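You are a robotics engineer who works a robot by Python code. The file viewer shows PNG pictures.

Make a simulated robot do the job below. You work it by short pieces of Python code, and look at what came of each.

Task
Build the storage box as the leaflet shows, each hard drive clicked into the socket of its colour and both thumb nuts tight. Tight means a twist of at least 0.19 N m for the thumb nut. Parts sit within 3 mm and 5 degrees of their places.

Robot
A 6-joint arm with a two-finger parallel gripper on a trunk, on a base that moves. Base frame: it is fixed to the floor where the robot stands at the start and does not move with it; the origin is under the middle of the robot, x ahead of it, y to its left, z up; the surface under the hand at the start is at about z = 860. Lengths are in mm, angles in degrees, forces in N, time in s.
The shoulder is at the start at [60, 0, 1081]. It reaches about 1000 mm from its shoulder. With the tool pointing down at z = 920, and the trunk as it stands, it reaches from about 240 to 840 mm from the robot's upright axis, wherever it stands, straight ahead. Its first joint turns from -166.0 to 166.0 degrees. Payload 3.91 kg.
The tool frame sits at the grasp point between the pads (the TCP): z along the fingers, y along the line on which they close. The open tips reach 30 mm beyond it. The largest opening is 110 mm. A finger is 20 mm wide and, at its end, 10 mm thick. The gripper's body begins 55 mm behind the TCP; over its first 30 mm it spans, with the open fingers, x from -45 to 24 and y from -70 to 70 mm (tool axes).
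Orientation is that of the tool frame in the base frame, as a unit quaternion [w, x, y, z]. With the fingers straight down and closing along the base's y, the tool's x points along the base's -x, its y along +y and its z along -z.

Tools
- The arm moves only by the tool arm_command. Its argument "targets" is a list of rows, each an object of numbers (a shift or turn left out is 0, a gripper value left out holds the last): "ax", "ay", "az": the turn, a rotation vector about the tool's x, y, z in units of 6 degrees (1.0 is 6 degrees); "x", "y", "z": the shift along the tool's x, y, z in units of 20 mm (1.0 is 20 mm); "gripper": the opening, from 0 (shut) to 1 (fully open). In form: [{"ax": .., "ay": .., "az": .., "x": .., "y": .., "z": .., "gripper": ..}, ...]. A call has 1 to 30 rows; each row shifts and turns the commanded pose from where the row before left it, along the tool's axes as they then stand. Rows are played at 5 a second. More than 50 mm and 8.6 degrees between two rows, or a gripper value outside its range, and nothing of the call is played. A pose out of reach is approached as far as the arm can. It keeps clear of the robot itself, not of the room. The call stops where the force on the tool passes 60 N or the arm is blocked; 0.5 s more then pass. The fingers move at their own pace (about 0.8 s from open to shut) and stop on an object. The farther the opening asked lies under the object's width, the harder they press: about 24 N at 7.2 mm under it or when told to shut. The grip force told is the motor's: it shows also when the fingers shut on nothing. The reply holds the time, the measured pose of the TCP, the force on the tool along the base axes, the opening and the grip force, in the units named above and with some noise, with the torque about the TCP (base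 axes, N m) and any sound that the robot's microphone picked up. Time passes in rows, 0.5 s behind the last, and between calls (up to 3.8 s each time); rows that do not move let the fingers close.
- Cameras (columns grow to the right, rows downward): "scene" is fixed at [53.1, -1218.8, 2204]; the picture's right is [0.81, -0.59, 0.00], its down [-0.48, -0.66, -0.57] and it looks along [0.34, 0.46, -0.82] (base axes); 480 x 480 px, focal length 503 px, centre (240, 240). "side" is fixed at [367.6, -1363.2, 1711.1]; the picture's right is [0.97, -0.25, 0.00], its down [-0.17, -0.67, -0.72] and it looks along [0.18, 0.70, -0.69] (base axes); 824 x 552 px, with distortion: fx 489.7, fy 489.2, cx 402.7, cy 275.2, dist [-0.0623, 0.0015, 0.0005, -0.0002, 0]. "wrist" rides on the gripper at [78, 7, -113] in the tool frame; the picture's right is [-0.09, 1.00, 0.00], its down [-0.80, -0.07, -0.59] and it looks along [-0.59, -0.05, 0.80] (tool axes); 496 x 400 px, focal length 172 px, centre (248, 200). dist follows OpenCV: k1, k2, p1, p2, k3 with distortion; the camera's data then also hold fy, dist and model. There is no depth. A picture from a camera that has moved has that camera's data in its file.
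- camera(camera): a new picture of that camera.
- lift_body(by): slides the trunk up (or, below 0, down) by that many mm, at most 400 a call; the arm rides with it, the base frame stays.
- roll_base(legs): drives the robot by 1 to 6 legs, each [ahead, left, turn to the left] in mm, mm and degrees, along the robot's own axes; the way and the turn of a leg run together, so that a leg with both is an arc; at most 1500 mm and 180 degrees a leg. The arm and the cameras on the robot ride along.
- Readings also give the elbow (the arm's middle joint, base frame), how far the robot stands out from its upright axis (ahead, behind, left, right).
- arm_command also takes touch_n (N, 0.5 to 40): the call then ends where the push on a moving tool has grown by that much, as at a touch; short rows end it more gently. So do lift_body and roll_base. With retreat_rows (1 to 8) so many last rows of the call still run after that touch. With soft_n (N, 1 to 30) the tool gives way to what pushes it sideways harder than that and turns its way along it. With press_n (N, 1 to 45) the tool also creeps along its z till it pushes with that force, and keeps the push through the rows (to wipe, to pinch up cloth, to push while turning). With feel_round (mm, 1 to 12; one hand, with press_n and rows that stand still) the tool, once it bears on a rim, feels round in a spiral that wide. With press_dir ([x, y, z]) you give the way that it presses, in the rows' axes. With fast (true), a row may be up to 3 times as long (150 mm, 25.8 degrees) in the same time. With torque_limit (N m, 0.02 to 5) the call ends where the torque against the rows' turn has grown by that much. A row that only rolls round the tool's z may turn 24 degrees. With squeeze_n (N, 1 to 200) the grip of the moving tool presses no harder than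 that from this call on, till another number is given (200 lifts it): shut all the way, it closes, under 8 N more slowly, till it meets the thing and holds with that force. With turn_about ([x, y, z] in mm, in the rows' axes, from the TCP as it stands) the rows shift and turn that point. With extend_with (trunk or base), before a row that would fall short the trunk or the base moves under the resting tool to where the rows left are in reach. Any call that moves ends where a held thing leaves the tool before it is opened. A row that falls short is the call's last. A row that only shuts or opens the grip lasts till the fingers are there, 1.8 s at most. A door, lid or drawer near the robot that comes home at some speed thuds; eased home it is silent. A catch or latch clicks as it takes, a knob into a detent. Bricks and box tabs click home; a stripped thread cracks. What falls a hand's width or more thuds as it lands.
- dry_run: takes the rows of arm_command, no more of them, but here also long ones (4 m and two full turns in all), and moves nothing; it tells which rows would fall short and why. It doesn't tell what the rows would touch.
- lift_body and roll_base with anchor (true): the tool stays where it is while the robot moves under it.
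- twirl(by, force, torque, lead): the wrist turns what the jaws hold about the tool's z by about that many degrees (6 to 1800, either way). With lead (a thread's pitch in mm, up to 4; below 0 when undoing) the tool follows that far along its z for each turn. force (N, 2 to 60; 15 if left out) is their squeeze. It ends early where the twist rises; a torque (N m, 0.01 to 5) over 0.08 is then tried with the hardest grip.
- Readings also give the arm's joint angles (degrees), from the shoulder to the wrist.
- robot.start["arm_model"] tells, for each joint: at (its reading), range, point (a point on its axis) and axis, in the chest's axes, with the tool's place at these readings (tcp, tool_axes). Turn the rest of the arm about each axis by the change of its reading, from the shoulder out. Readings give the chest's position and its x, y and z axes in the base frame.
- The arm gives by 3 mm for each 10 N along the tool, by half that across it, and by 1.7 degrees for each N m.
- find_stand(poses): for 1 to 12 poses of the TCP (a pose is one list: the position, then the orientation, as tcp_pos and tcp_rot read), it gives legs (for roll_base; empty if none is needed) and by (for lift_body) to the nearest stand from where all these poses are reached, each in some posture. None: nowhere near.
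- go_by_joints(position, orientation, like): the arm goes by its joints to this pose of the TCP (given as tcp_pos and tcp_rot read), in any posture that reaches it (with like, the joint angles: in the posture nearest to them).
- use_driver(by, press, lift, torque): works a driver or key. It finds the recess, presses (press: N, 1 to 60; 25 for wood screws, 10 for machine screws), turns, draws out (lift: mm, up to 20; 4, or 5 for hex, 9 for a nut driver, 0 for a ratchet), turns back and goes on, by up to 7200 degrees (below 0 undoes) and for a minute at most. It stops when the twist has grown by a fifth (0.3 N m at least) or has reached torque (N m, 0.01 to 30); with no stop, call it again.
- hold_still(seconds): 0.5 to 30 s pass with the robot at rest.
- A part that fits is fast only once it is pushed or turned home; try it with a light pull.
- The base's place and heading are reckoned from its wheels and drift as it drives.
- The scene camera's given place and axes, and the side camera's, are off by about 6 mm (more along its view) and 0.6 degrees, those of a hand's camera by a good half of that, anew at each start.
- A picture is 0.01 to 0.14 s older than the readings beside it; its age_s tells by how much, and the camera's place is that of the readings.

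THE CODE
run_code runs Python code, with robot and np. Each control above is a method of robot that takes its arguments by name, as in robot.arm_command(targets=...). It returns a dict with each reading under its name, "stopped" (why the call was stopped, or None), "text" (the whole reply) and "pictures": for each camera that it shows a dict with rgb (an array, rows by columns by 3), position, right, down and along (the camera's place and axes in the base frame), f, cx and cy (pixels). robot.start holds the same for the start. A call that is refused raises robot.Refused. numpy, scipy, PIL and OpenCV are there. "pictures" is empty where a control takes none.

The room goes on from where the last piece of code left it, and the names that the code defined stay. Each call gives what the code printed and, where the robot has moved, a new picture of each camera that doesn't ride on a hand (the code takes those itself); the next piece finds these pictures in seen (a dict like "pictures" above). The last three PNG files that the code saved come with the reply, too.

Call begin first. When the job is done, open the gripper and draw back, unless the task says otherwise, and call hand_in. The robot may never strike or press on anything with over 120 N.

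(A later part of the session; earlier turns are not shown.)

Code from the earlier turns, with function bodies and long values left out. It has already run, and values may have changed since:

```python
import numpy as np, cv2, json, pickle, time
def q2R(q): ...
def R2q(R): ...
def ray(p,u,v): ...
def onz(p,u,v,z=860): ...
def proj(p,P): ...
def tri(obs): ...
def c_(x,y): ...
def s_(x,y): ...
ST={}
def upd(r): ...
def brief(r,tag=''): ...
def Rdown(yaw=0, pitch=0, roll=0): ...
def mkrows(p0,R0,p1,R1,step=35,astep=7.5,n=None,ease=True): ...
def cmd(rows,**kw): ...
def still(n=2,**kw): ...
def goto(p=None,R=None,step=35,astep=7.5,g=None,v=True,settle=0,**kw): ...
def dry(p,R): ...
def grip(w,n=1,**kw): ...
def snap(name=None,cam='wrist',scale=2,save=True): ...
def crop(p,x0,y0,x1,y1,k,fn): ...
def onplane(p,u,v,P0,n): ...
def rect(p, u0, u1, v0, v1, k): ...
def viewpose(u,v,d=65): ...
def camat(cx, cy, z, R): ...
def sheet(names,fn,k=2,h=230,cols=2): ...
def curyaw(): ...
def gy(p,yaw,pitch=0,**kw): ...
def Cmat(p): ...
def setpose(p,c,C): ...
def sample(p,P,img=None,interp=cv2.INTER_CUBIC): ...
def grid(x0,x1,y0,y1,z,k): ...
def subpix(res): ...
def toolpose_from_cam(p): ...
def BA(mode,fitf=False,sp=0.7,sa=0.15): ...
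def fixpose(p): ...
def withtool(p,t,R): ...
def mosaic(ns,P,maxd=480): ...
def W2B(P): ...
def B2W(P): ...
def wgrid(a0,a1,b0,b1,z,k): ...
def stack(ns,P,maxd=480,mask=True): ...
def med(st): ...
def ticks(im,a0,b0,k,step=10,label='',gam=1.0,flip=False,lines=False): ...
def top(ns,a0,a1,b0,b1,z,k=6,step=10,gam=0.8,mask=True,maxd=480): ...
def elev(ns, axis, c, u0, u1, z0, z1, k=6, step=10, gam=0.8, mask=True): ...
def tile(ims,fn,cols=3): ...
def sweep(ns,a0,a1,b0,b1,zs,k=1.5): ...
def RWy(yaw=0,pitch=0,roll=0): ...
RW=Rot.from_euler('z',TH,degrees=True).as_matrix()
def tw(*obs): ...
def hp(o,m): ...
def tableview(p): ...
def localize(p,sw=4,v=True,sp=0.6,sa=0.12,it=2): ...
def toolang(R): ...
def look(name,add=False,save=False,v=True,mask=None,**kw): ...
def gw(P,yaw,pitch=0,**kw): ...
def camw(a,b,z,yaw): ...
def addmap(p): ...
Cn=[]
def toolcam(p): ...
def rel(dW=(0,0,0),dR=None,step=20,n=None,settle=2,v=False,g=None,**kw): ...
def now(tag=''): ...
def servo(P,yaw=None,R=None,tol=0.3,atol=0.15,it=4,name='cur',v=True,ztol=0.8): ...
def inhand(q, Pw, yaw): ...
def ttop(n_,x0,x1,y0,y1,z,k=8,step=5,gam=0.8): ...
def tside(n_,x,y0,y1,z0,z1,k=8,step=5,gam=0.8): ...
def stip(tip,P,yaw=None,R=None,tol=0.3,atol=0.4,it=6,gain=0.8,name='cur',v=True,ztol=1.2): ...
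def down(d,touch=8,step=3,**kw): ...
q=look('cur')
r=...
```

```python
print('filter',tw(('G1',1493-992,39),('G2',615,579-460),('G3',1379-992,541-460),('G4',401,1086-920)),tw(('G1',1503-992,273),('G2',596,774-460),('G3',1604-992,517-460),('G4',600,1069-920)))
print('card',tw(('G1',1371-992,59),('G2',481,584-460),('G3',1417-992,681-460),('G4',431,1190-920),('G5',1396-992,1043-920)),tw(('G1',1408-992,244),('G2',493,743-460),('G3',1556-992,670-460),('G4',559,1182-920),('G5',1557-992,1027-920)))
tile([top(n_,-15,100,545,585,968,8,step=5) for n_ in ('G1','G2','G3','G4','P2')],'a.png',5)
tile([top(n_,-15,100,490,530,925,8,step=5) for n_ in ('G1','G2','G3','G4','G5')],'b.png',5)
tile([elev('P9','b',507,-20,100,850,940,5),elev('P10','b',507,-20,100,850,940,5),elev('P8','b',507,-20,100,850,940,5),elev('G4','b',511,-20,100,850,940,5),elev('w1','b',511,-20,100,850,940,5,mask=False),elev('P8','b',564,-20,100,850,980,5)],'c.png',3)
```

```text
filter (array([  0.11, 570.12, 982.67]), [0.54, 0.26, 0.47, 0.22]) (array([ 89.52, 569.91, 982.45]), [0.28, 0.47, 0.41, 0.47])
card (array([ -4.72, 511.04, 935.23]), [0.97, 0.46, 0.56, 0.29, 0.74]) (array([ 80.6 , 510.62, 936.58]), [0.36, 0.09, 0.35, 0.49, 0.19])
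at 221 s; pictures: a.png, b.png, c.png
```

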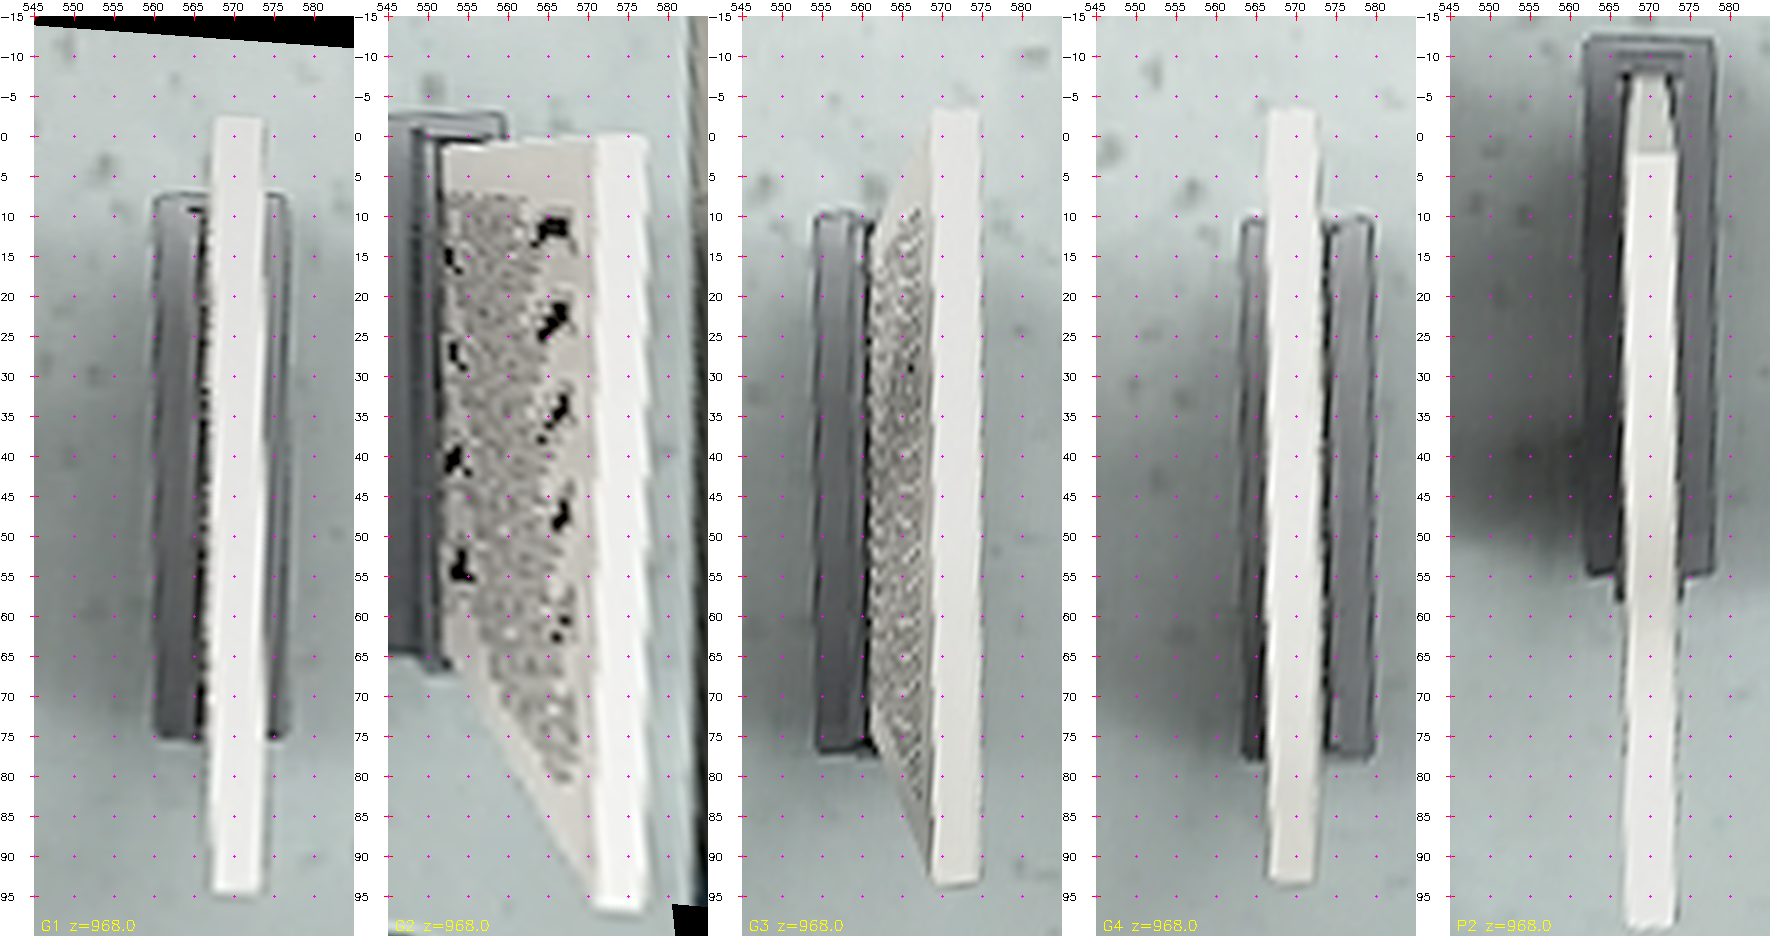

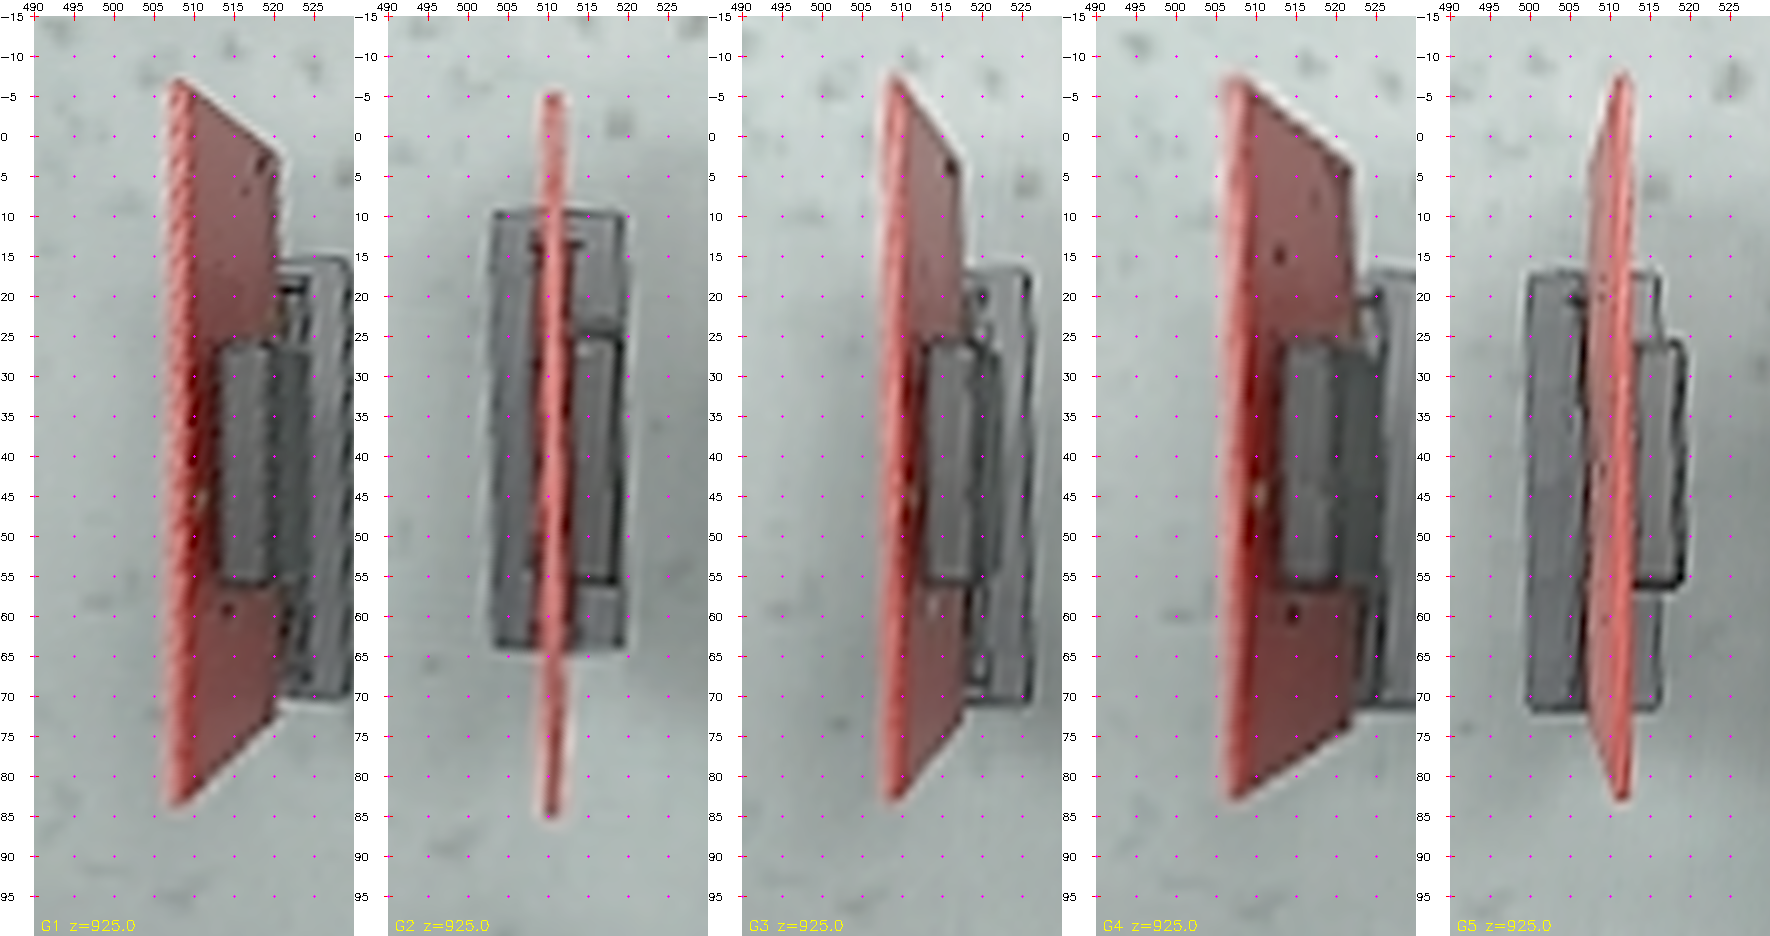

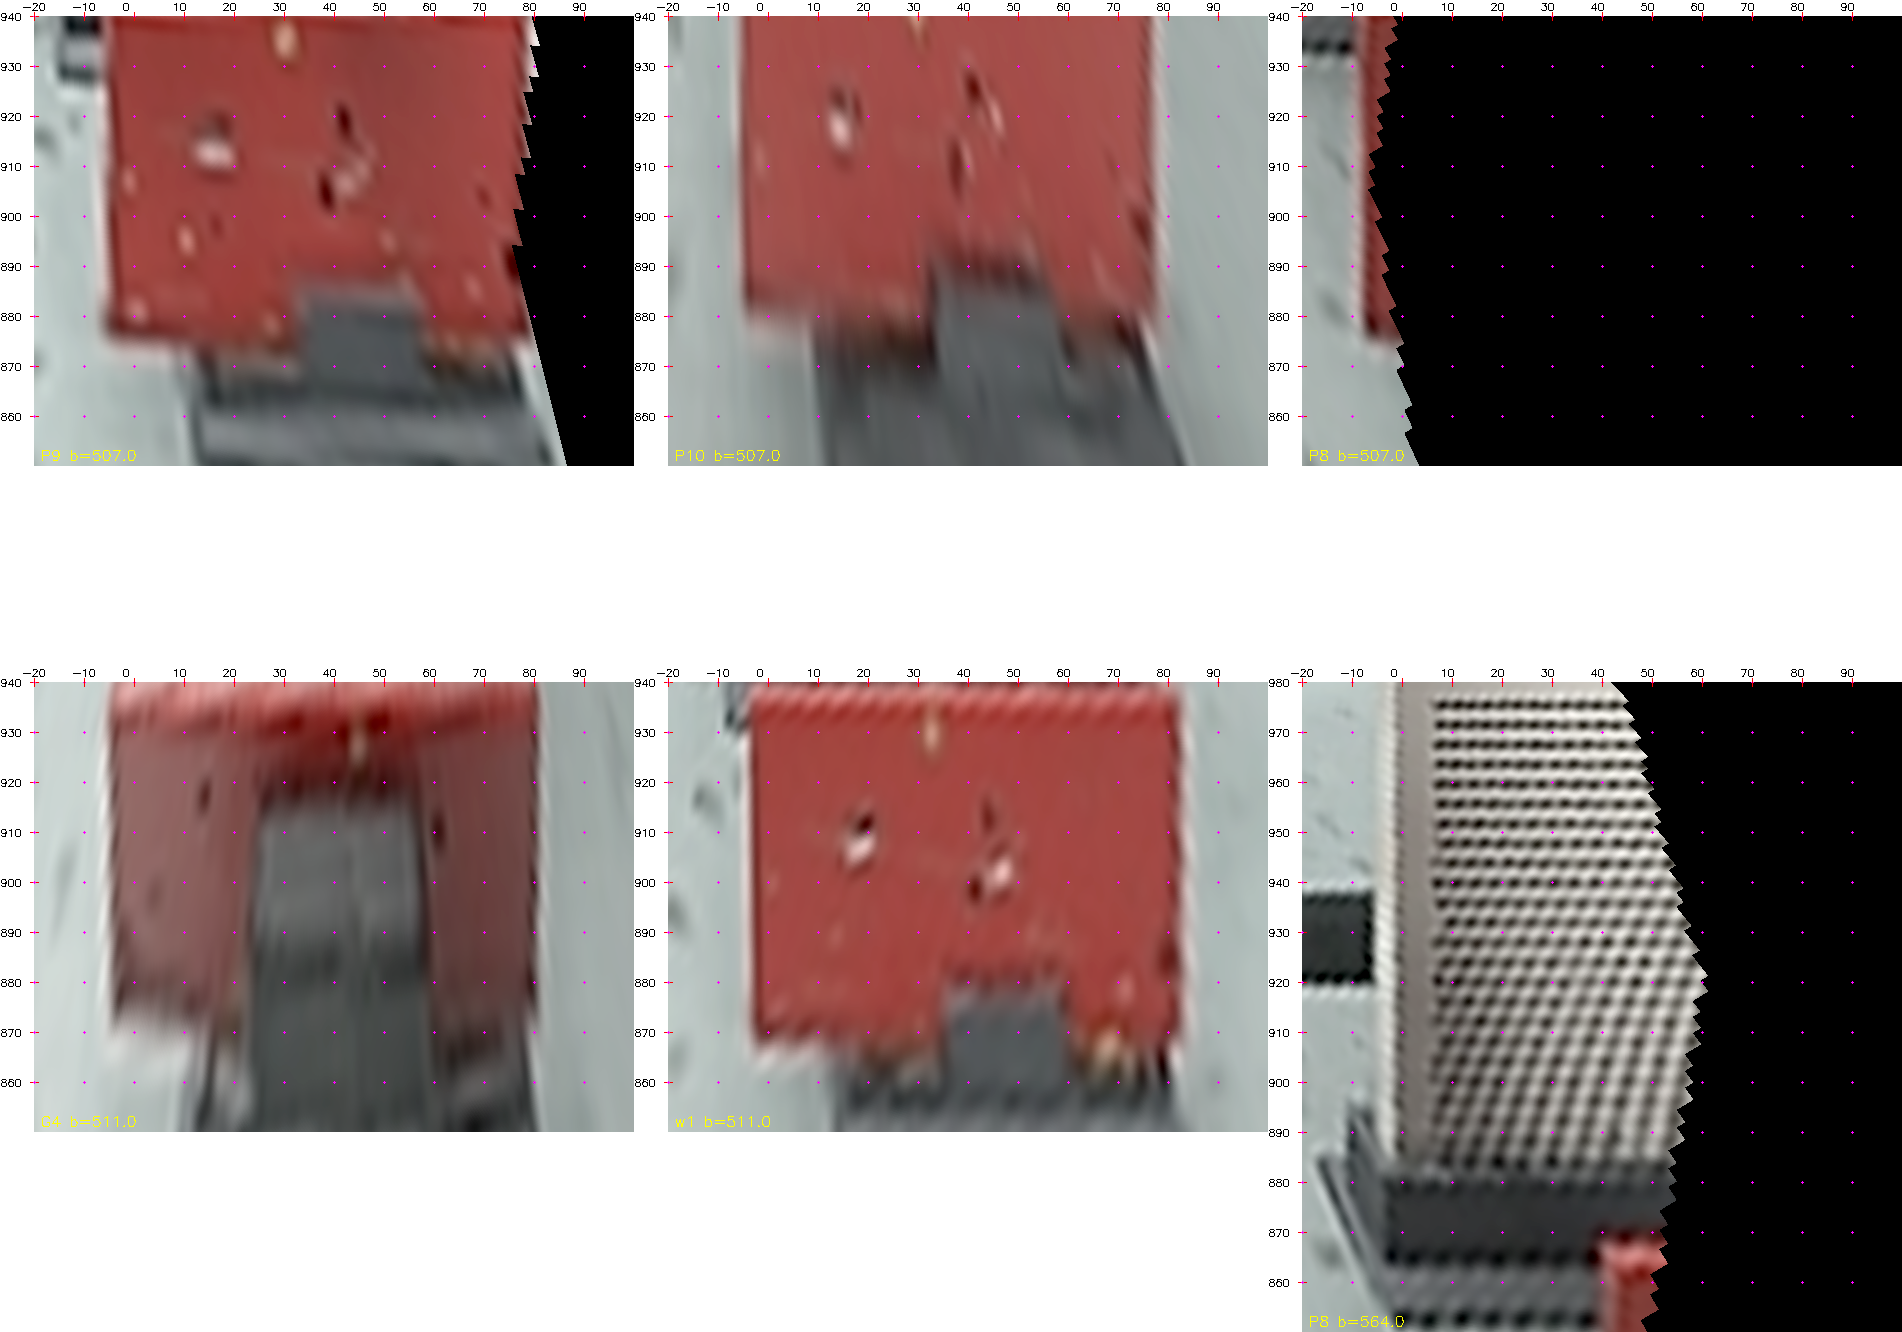

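```python
h8 = r'''
def approach(P,yaw,opening,up=45,zsafe=1100,tol=0.35):
    P=np.array(P,float); c=B2W(ST['p'])
    if c[2]<zsafe-3: rel([0,0,zsafe-c[2]],step=30,settle=0)
    gw([P[0],P[1],max(zsafe,P[2]+up)],yaw,g=opening,v=False)
    r=gw([P[0],P[1],P[2]+up],yaw,settle=2,v=False,step=25)
    q=stip([0,0,0],[P[0],P[1],P[2]+up],yaw,tol=0.7,it=3,atol=0.3,v=False)
    r=rel([0,0,-up],step=12,touch_n=5)
    if r['stopped']: return None
    return stip([0,0,0],P,yaw,tol=tol,it=5,atol=0.35)
def pull(d,step=4,touch=10):
    r=rel([0,0,d],n=int(np.ceil(d/step)),touch_n=touch); now('pull'); return r
'''
open('h8.py','w').write(h8); exec(h8)
FIL=np.array([44.9,570.0,982.5])
q=approach(FIL+[0,0,8],0,30)
grip(0,2); q=look('g'); now()
print(inhand(q,FIL,0)[0])
pull(32); look('g2')
sheet(['g','g2'],'a.png')
tile([ttop('g2',-10,60,-25,25,8),ttop('g2',-10,60,-25,25,128)],'b.png',2)
```

```text
stip n=41 e [-1.12  1.   -0.14] ea [ 0.08 -0.07 -0.  ]
 stip n=39 e [-0.68 -0.71 -0.6 ] ea [ 0.   -0.07  0.  ]
 stip n=41 e [-0.07 -0.09 -0.18] ea [ 0.04 -0.06 -0.03]
grip t 231.8 p [525.3, 23.8, 990.8] yaw 3.9 z [-0.002, -0.002, -1.0] F [-0.8, -0.5, -0.6] T [0.06, 0.0, -0.02] w 4.8 gf 24.5 | mean force: [-0.18, 0.18, -0.09] ; joints allow a turn about the tool's z of: [120.0, -220.0]
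loc n=39 med=0.12 d= [ 0.45 -0.12  0.04  0.03  0.   -0.02] tool W [ 44.71 570.25 990.64] ang [ 0.01 -0.14 -0.1 ]
 W [ 44.   570.39 990.8 ] ang [ 0.09 -0.12 -0.11] F [-0.83 -0.45 -0.6 ] T [ 0.06 -0.   -0.02] w 4.8 gf 24.5
[-0.21 -0.23  8.14]
pull W [  46.53  570.72 1024.  ] ang [ 0.09 -0.12 -0.11] F [ 0.69 -0.15  0.3 ] T [-0.01  0.    0.05] w 4.8 gf 24.0
loc n=53 med=0.17 d= [-0.22 -0.93 -0.07  0.05  0.08 -0.02] tool W [  45.8   570.24 1024.05] ang [ 0.02 -0.24 -0.13]
at 234 s; pictures: scene, side, a.png, b.png
```

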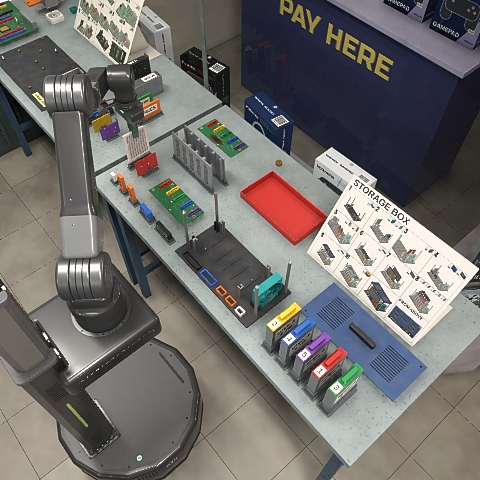

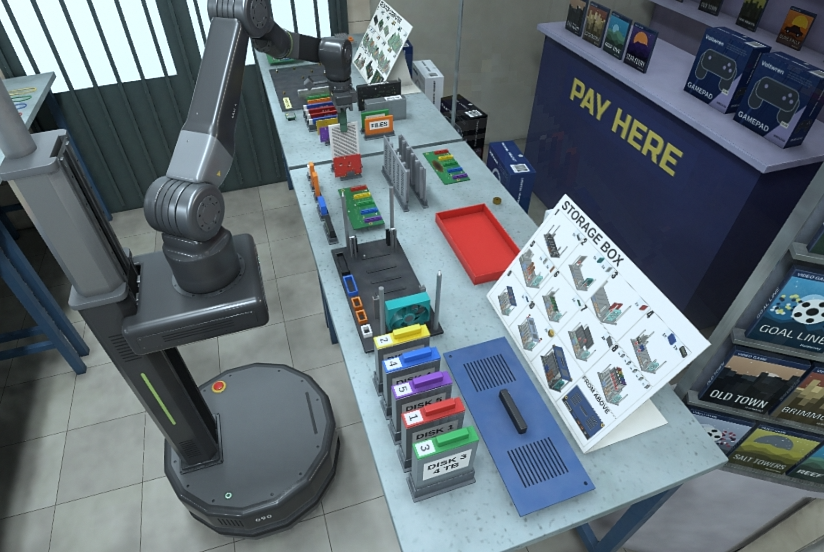

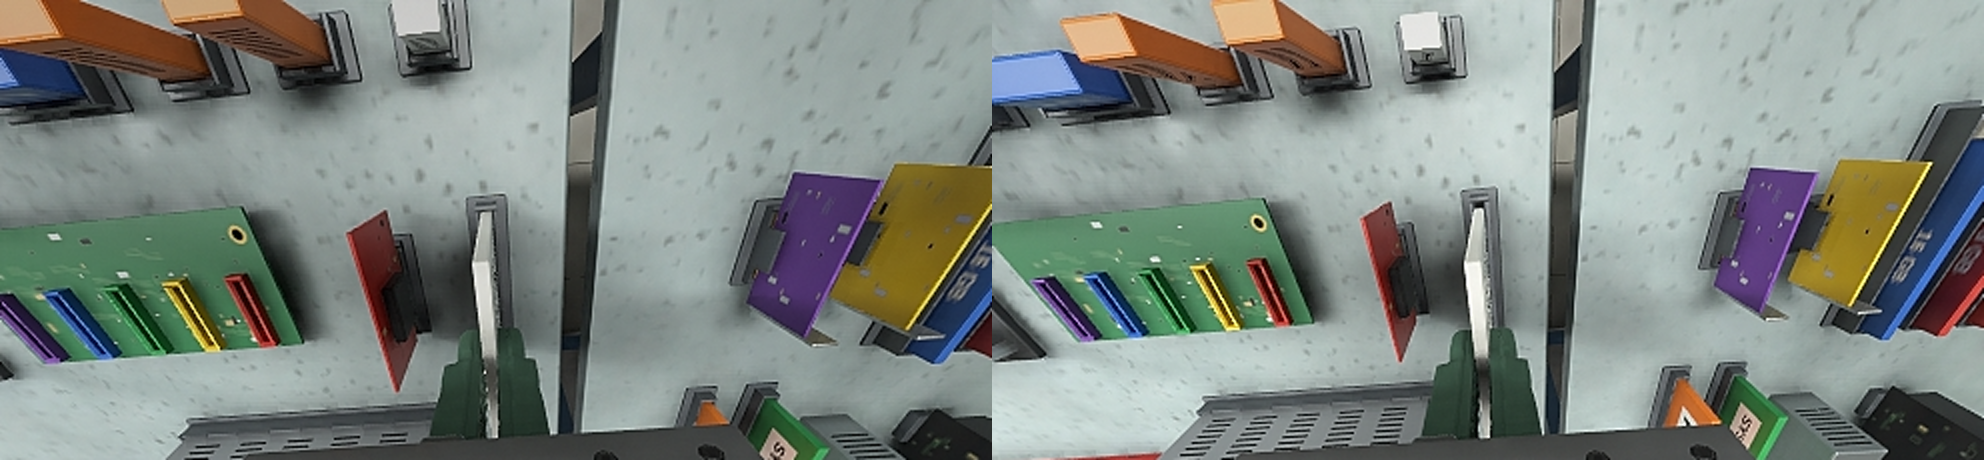

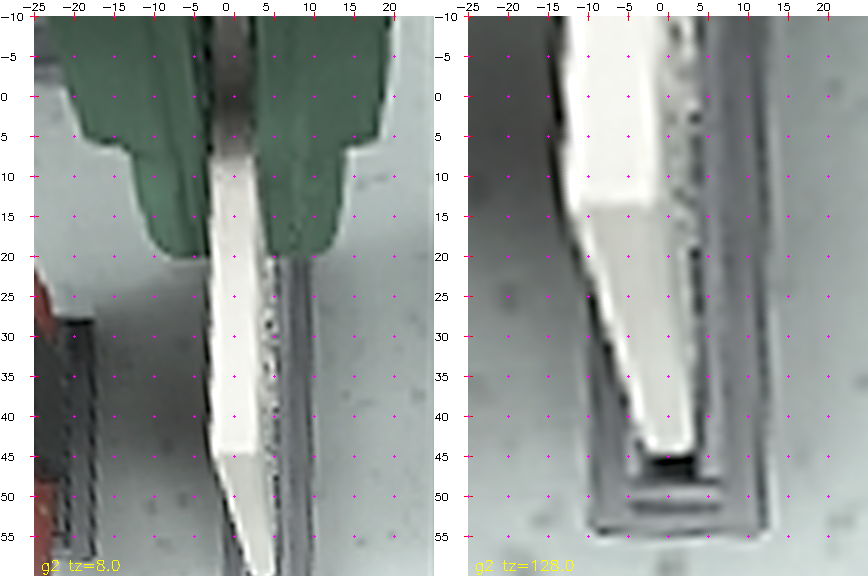

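```python
def carry(tip,P,yaw,zsafe,above=45):
    tip=np.array(tip,float); P=np.array(P,float)
    c=B2W(ST['p'])
    if c[2]<zsafe-3: rel([0,0,zsafe-c[2]],step=30,settle=0)
    T=P-RW.T@RWy(yaw)@tip
    gw([T[0],T[1],max(zsafe,T[2]+above)],yaw,settle=2,v=False)
    q=stip(tip,[P[0],P[1],max(zsafe,T[2]+above)-T[2]+P[2]],yaw,tol=1.2,it=2,atol=0.3,ztol=3,v=False)
    z=B2W(q['t'])[2]
    if z>T[2]+above+2:
        r=rel([0,0,T[2]+above-z],step=15,touch_n=5)
        if r['stopped']: return None
        q=stip(tip,P+[0,0,above],yaw,tol=0.8,it=3,atol=0.3,ztol=3,v=False); z=B2W(q['t'])[2]
    r=rel([0,0,T[2]-z],step=10,touch_n=5)
    if r['stopped']: return None
    return stip(tip,P,yaw,tol=0.3,it=7,atol=0.45)
def tipw(tip,name='cur'):
    q=look(name,v=False); t=B2W(q['t']+q['Rt']@np.array(tip,float)); print('tip',t,'ang',toolang(q['Rt']),'n',q['nloc']); return t
tip=[-0.25,0.1,128]
q=carry(tip,[15,146.9,921],0,1200)
sheet(['cur'],'a.png',3,cols=1)
if q is not None:
    r=down(14,touch=5,step=1.5); tipw(tip)
```

```text
stip n=70 e [-0.42 -0.06  1.  ] ea [ 0.09 -0.17  0.03]
 stip n=70 e [-0.55 -0.13  1.02] ea [ 0.1  -0.18  0.03]
 stip n=70 e [ 0.02 -0.23  0.57] ea [ 0.09 -0.19  0.03]
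down W [  15.78  146.73 1034.3 ] ang [ 0.09 -0.11  0.  ] F [0.14 0.59 0.  ] T [0.05 0.02 0.01] w 4.8 gf 23.7
tip [ 15.03 146.19 905.9 ] ang [-0.   -0.16  0.01] n 63
at 254 s; pictures: scene, side, a.png
```

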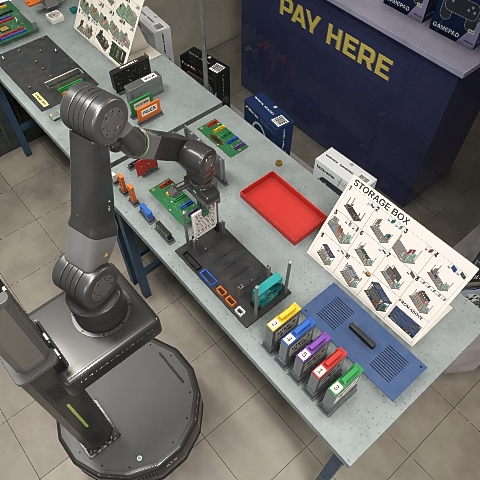

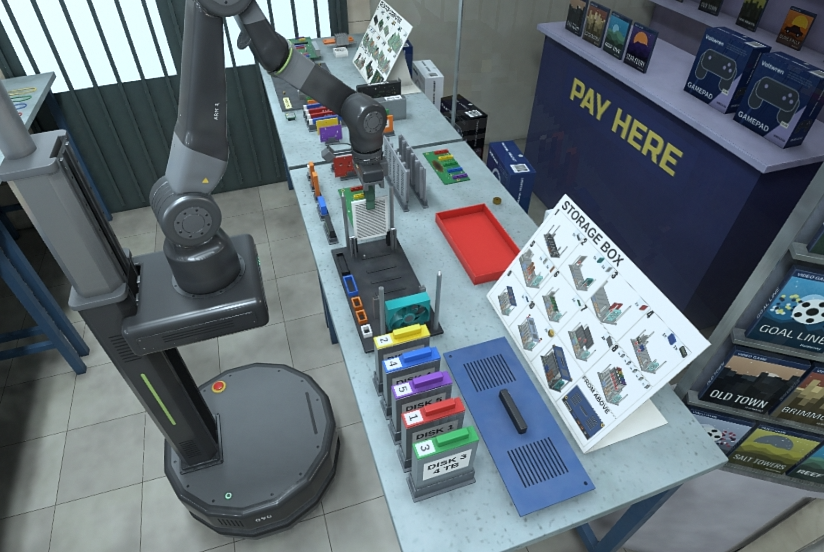

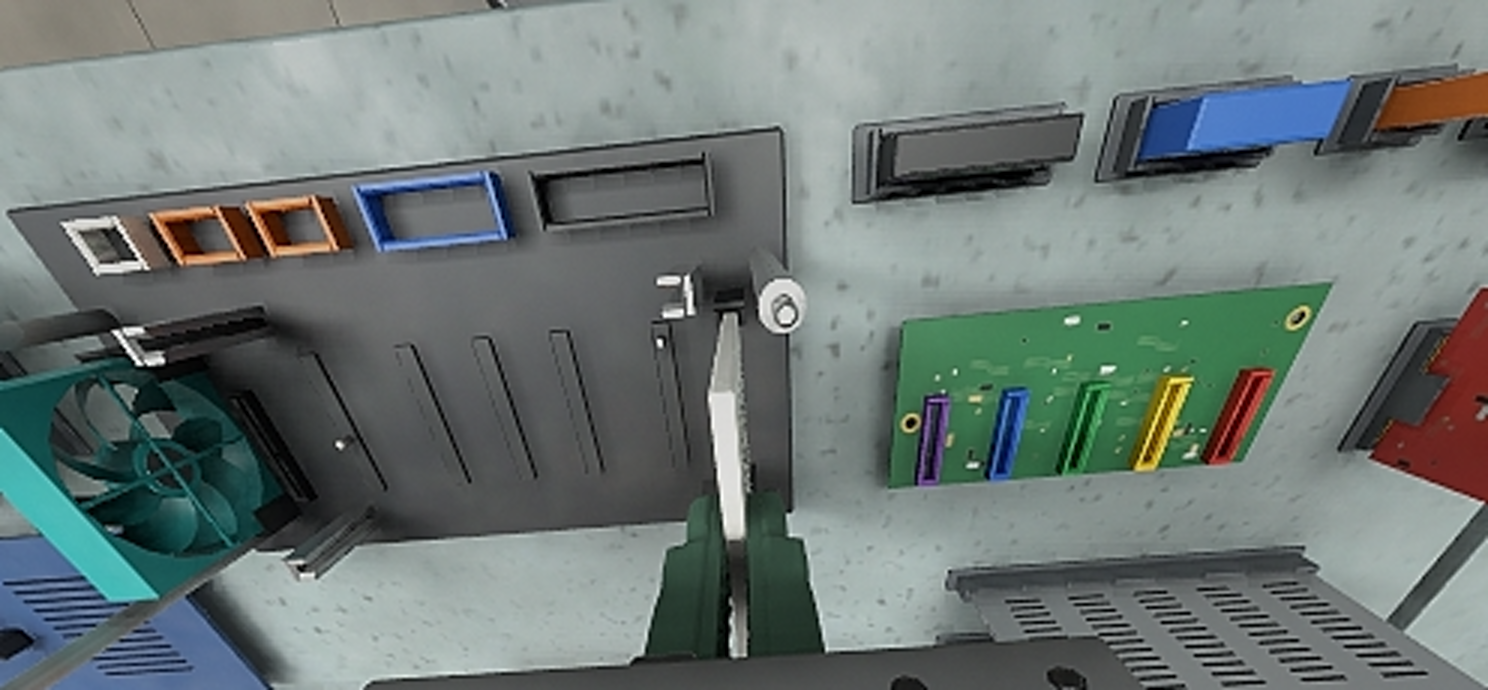

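```python
r=down(40,touch=7,step=2.5); tipw(tip)
r=still(8,press_n=10); brief(r); t=tipw(tip)
if t[2]<872.5:
    r=still(5,press_n=2); grip(24,1); rel([0,0,101],v=True); look('fil_done')
    tile([top('fil_done',-50,80,125,170,991)],'a.png',1)
```

```text
t 257.8 p [524.3, -401.6, 998.0] yaw 3.9 z [-0.002, -0.002, -1.0] F [-0.2, 0.4, 0.1] T [0.04, 0.0, 0.03] w 4.8 gf 24.2 | joints allow a turn about the tool's z of: [150.0, -190.0] ; stopped in row 17: the force on the tool changed by as much as was asked; the commanded pose now lies on the row's line, as far along as the tool got
down W [ 14.73 145.99 998.  ] ang [ 0.09 -0.12 -0.11] F [-0.17  0.41  0.1 ] T [ 0.04 -0.    0.03] w 4.8 gf 24.2
tip [ 14.54 146.33 870.56] ang [-0.02 -0.2  -0.06] n 39
 t 259.6 p [522.7, -398.4, 999.0] yaw 3.9 z [0.0, -0.002, -1.0] F [0.3, 0.2, 9.3] T [-0.01, 0.06, 0.0] w 4.8 gf 23.7 | mean force: [0.34, -0.5, 9.4] ; joints allow a turn about the tool's z of: [150.0, -190.0]
tip [ 14.49 146.83 870.38] ang [-0.02 -0.13 -0.15] n 41
grip t 261.8 p [523.8, -400.9, 997.7] yaw 3.9 z [-0.002, -0.002, -1.0] F [0.6, -1.0, 0.8] T [-0.02, 0.03, 0.02] w 23.8 gf 0.0 | mean force: [0.47, 0.25, 0.69] ; joints allow a turn about the tool's z of: [150.0, -190.0]
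 t 263.9 p [524.8, -399.7, 1096.8] yaw 3.9 z [0.0, -0.002, -1.0] F [0.4, -0.9, -0.3] T [0.01, -0.01, 0.03] w 23.8 gf 0.1 | mean force: [0.05, -0.48, 0.02] ; joints allow a turn about the tool's z of: [150.0, -180.0]
loc n=67 med=0.09 d= [-0.61  0.06  0.44  0.01  0.08 -0.1 ] tool W [  14.66  148.22 1097.15] ang [-0.02 -0.16 -0.12]
at 264 s; pictures: scene, side, a.png
```

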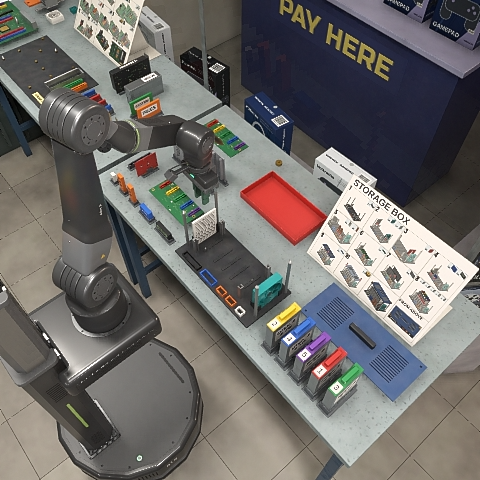

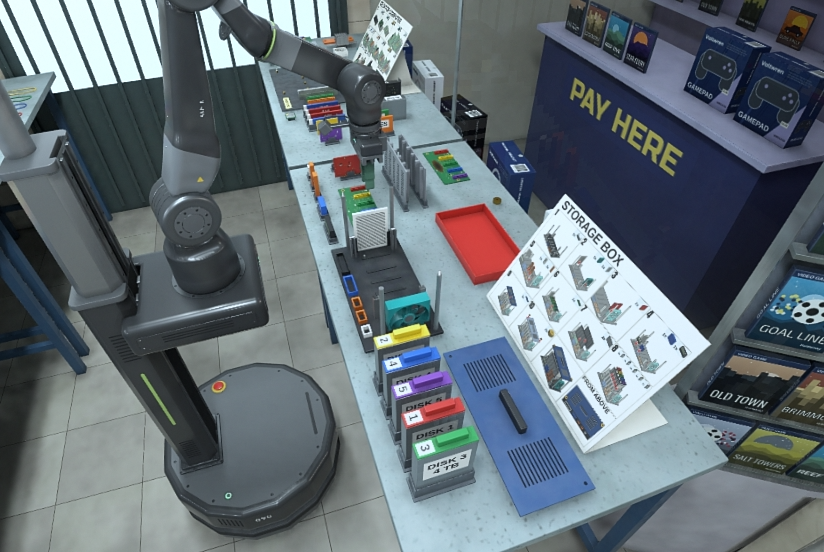

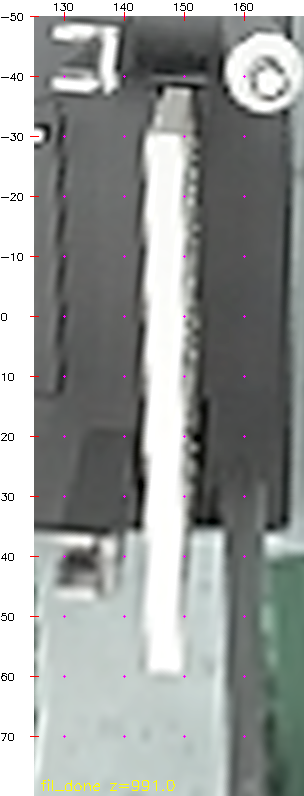

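```python
CARD=np.array([38.0,510.8,936.0])
q=approach(CARD+[0,0,19.5],0,24)
grip(0,2); q=look('g'); now()
print(inhand(q,CARD,0)[0])
pull(30,step=3); look('g2')
sheet(['g','g2'],'a.png')
tile([ttop('g2',-10,60,-25,25,19.5),ttop('g2',-10,60,-25,25,87),ttop('g2',-10,60,-25,25,93),tside('g2',10,-25,25,-30,40)],'b.png',4)
```

```text
stip n=30 e [-0.18 -0.56 -0.71] ea [ 0.15 -0.21 -0.01]
 stip n=31 e [ 0.25 -0.01 -0.64] ea [ 0.15 -0.17 -0.02]
grip t 274.9 p [522.5, -36.3, 956.8] yaw 3.9 z [0.004, 0.002, -1.0] F [0.3, -1.7, -0.8] T [-0.09, -0.01, 0.01] w 1.1 gf 24.1 | mean force: [0.23, -0.55, 0.29] ; joints allow a turn about the tool's z of: [120.0, -220.0]
loc n=31 med=0.16 d= [ 0.2   0.1   0.27 -0.04 -0.   -0.03] tool W [ 37.87 510.34 956.99] ang [0.01 0.17 0.03]
 W [ 37.21 510.61 956.8 ] ang [0.09 0.23 0.11] F [ 0.19 -1.72 -0.8 ] T [-0.09 -0.    0.01] w 1.1 gf 24.1
[-0.07  0.45 20.99]
pull W [ 37.66 509.77 986.1 ] ang [-0.03  0.12  0.23] F [ 0.11  0.19 -0.9 ] T [-0.02 -0.01  0.  ] w 1.1 gf 24.2
loc n=47 med=0.17 d= [-0.76  0.82  0.08  0.03  0.07  0.05] tool W [ 37.55 510.22 986.29] ang [0.01 0.07 0.18]
at 278 s; pictures: scene, side, a.png, b.png
```

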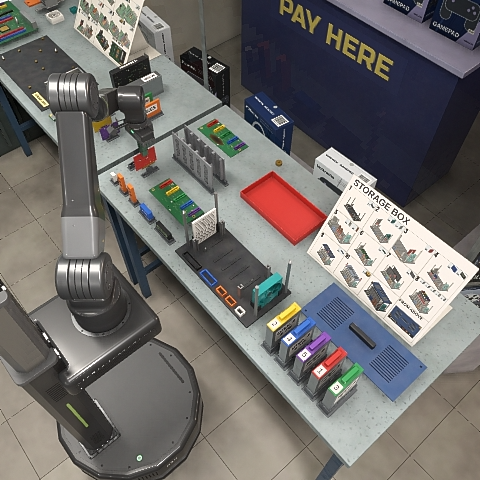

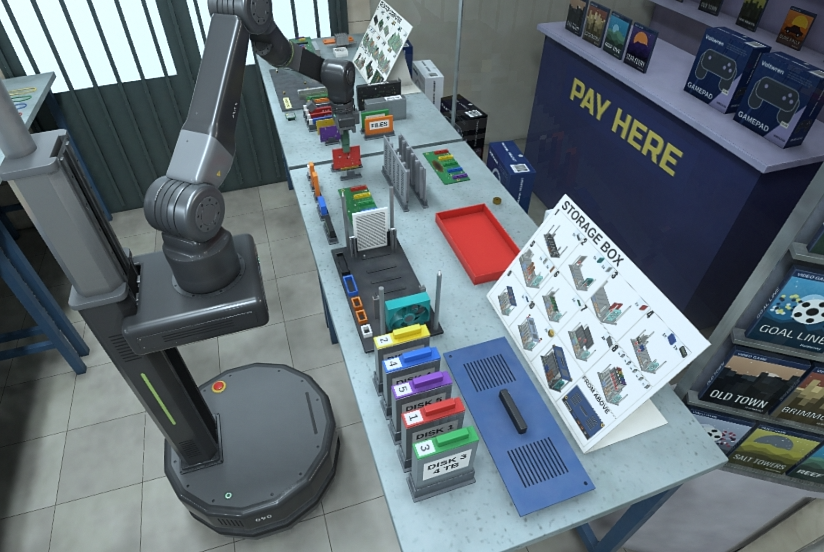

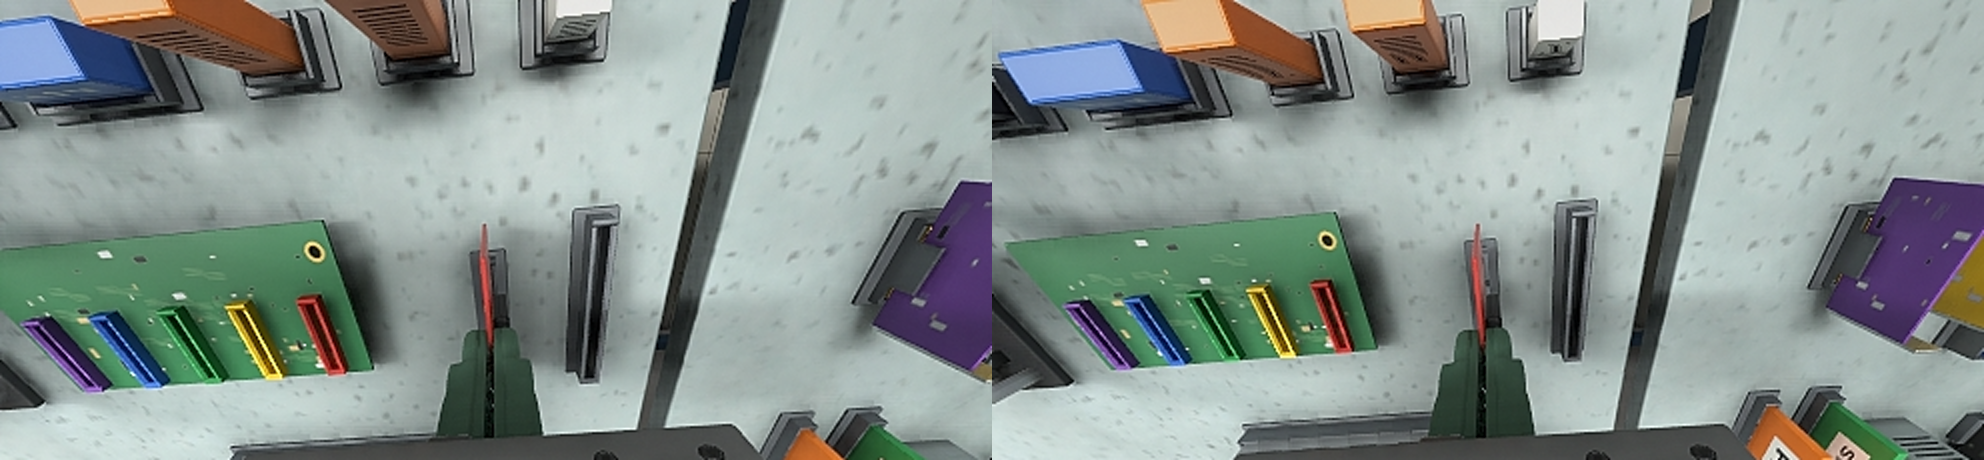

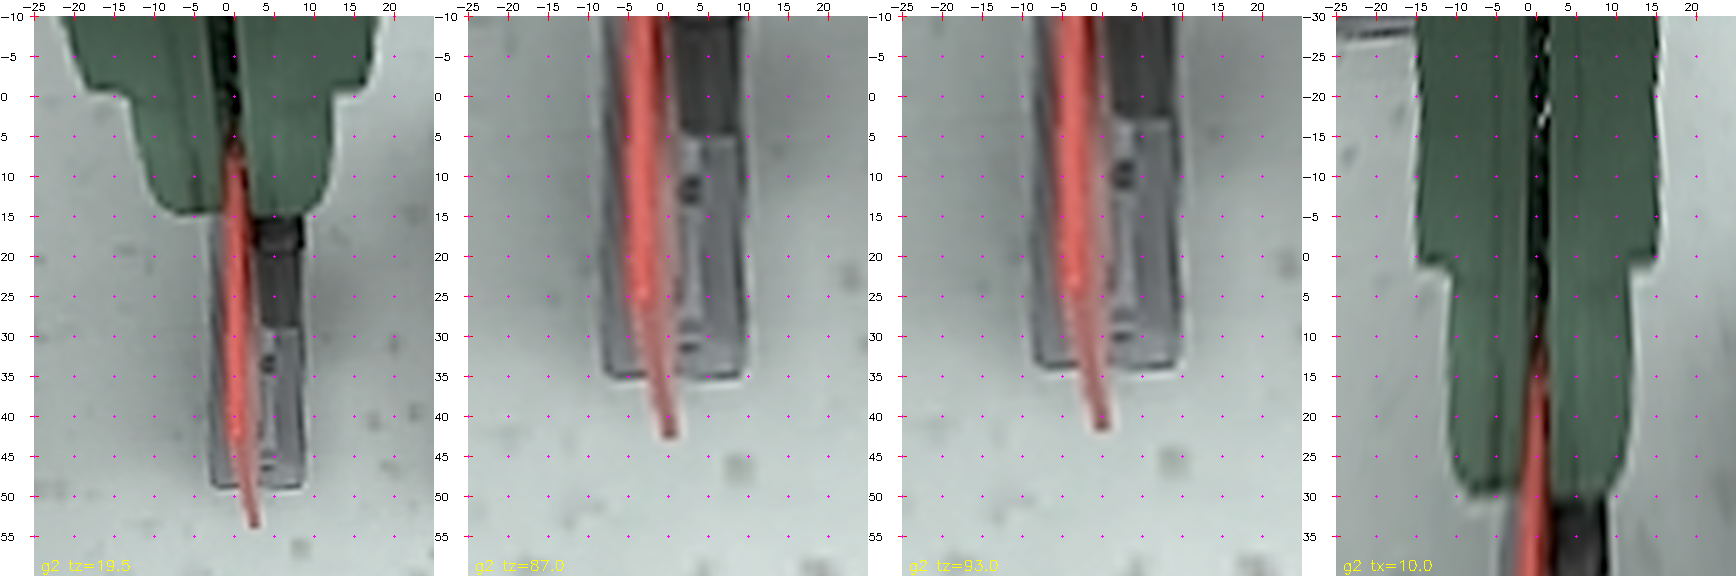

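```python
rel([0,0,60]); look('g3')
ims=[top(n_,0,90,495,528,z,10,step=5,gam=.7) for n_,z in (('G5',862),('G2',862),('G3',862),('g2',869),('g3',869))]
tile(ims,'a.png',5)
ims=[top(n_,-20,70,-130,-102,z,10,step=5,gam=.6) for n_,z in (('C0',879),('C1',879),('C2',879),('B4',879),('B8',879),('fan_done',879))]
tile(ims,'b.png',6)
```

```text
loc n=77 med=0.14 d= [ 0.07 -0.43  0.12 -0.01  0.01  0.08] tool W [  36.03  510.14 1045.9 ] ang [0.01 0.11 0.19]
at 279 s; pictures: scene, side, a.png, b.png
```

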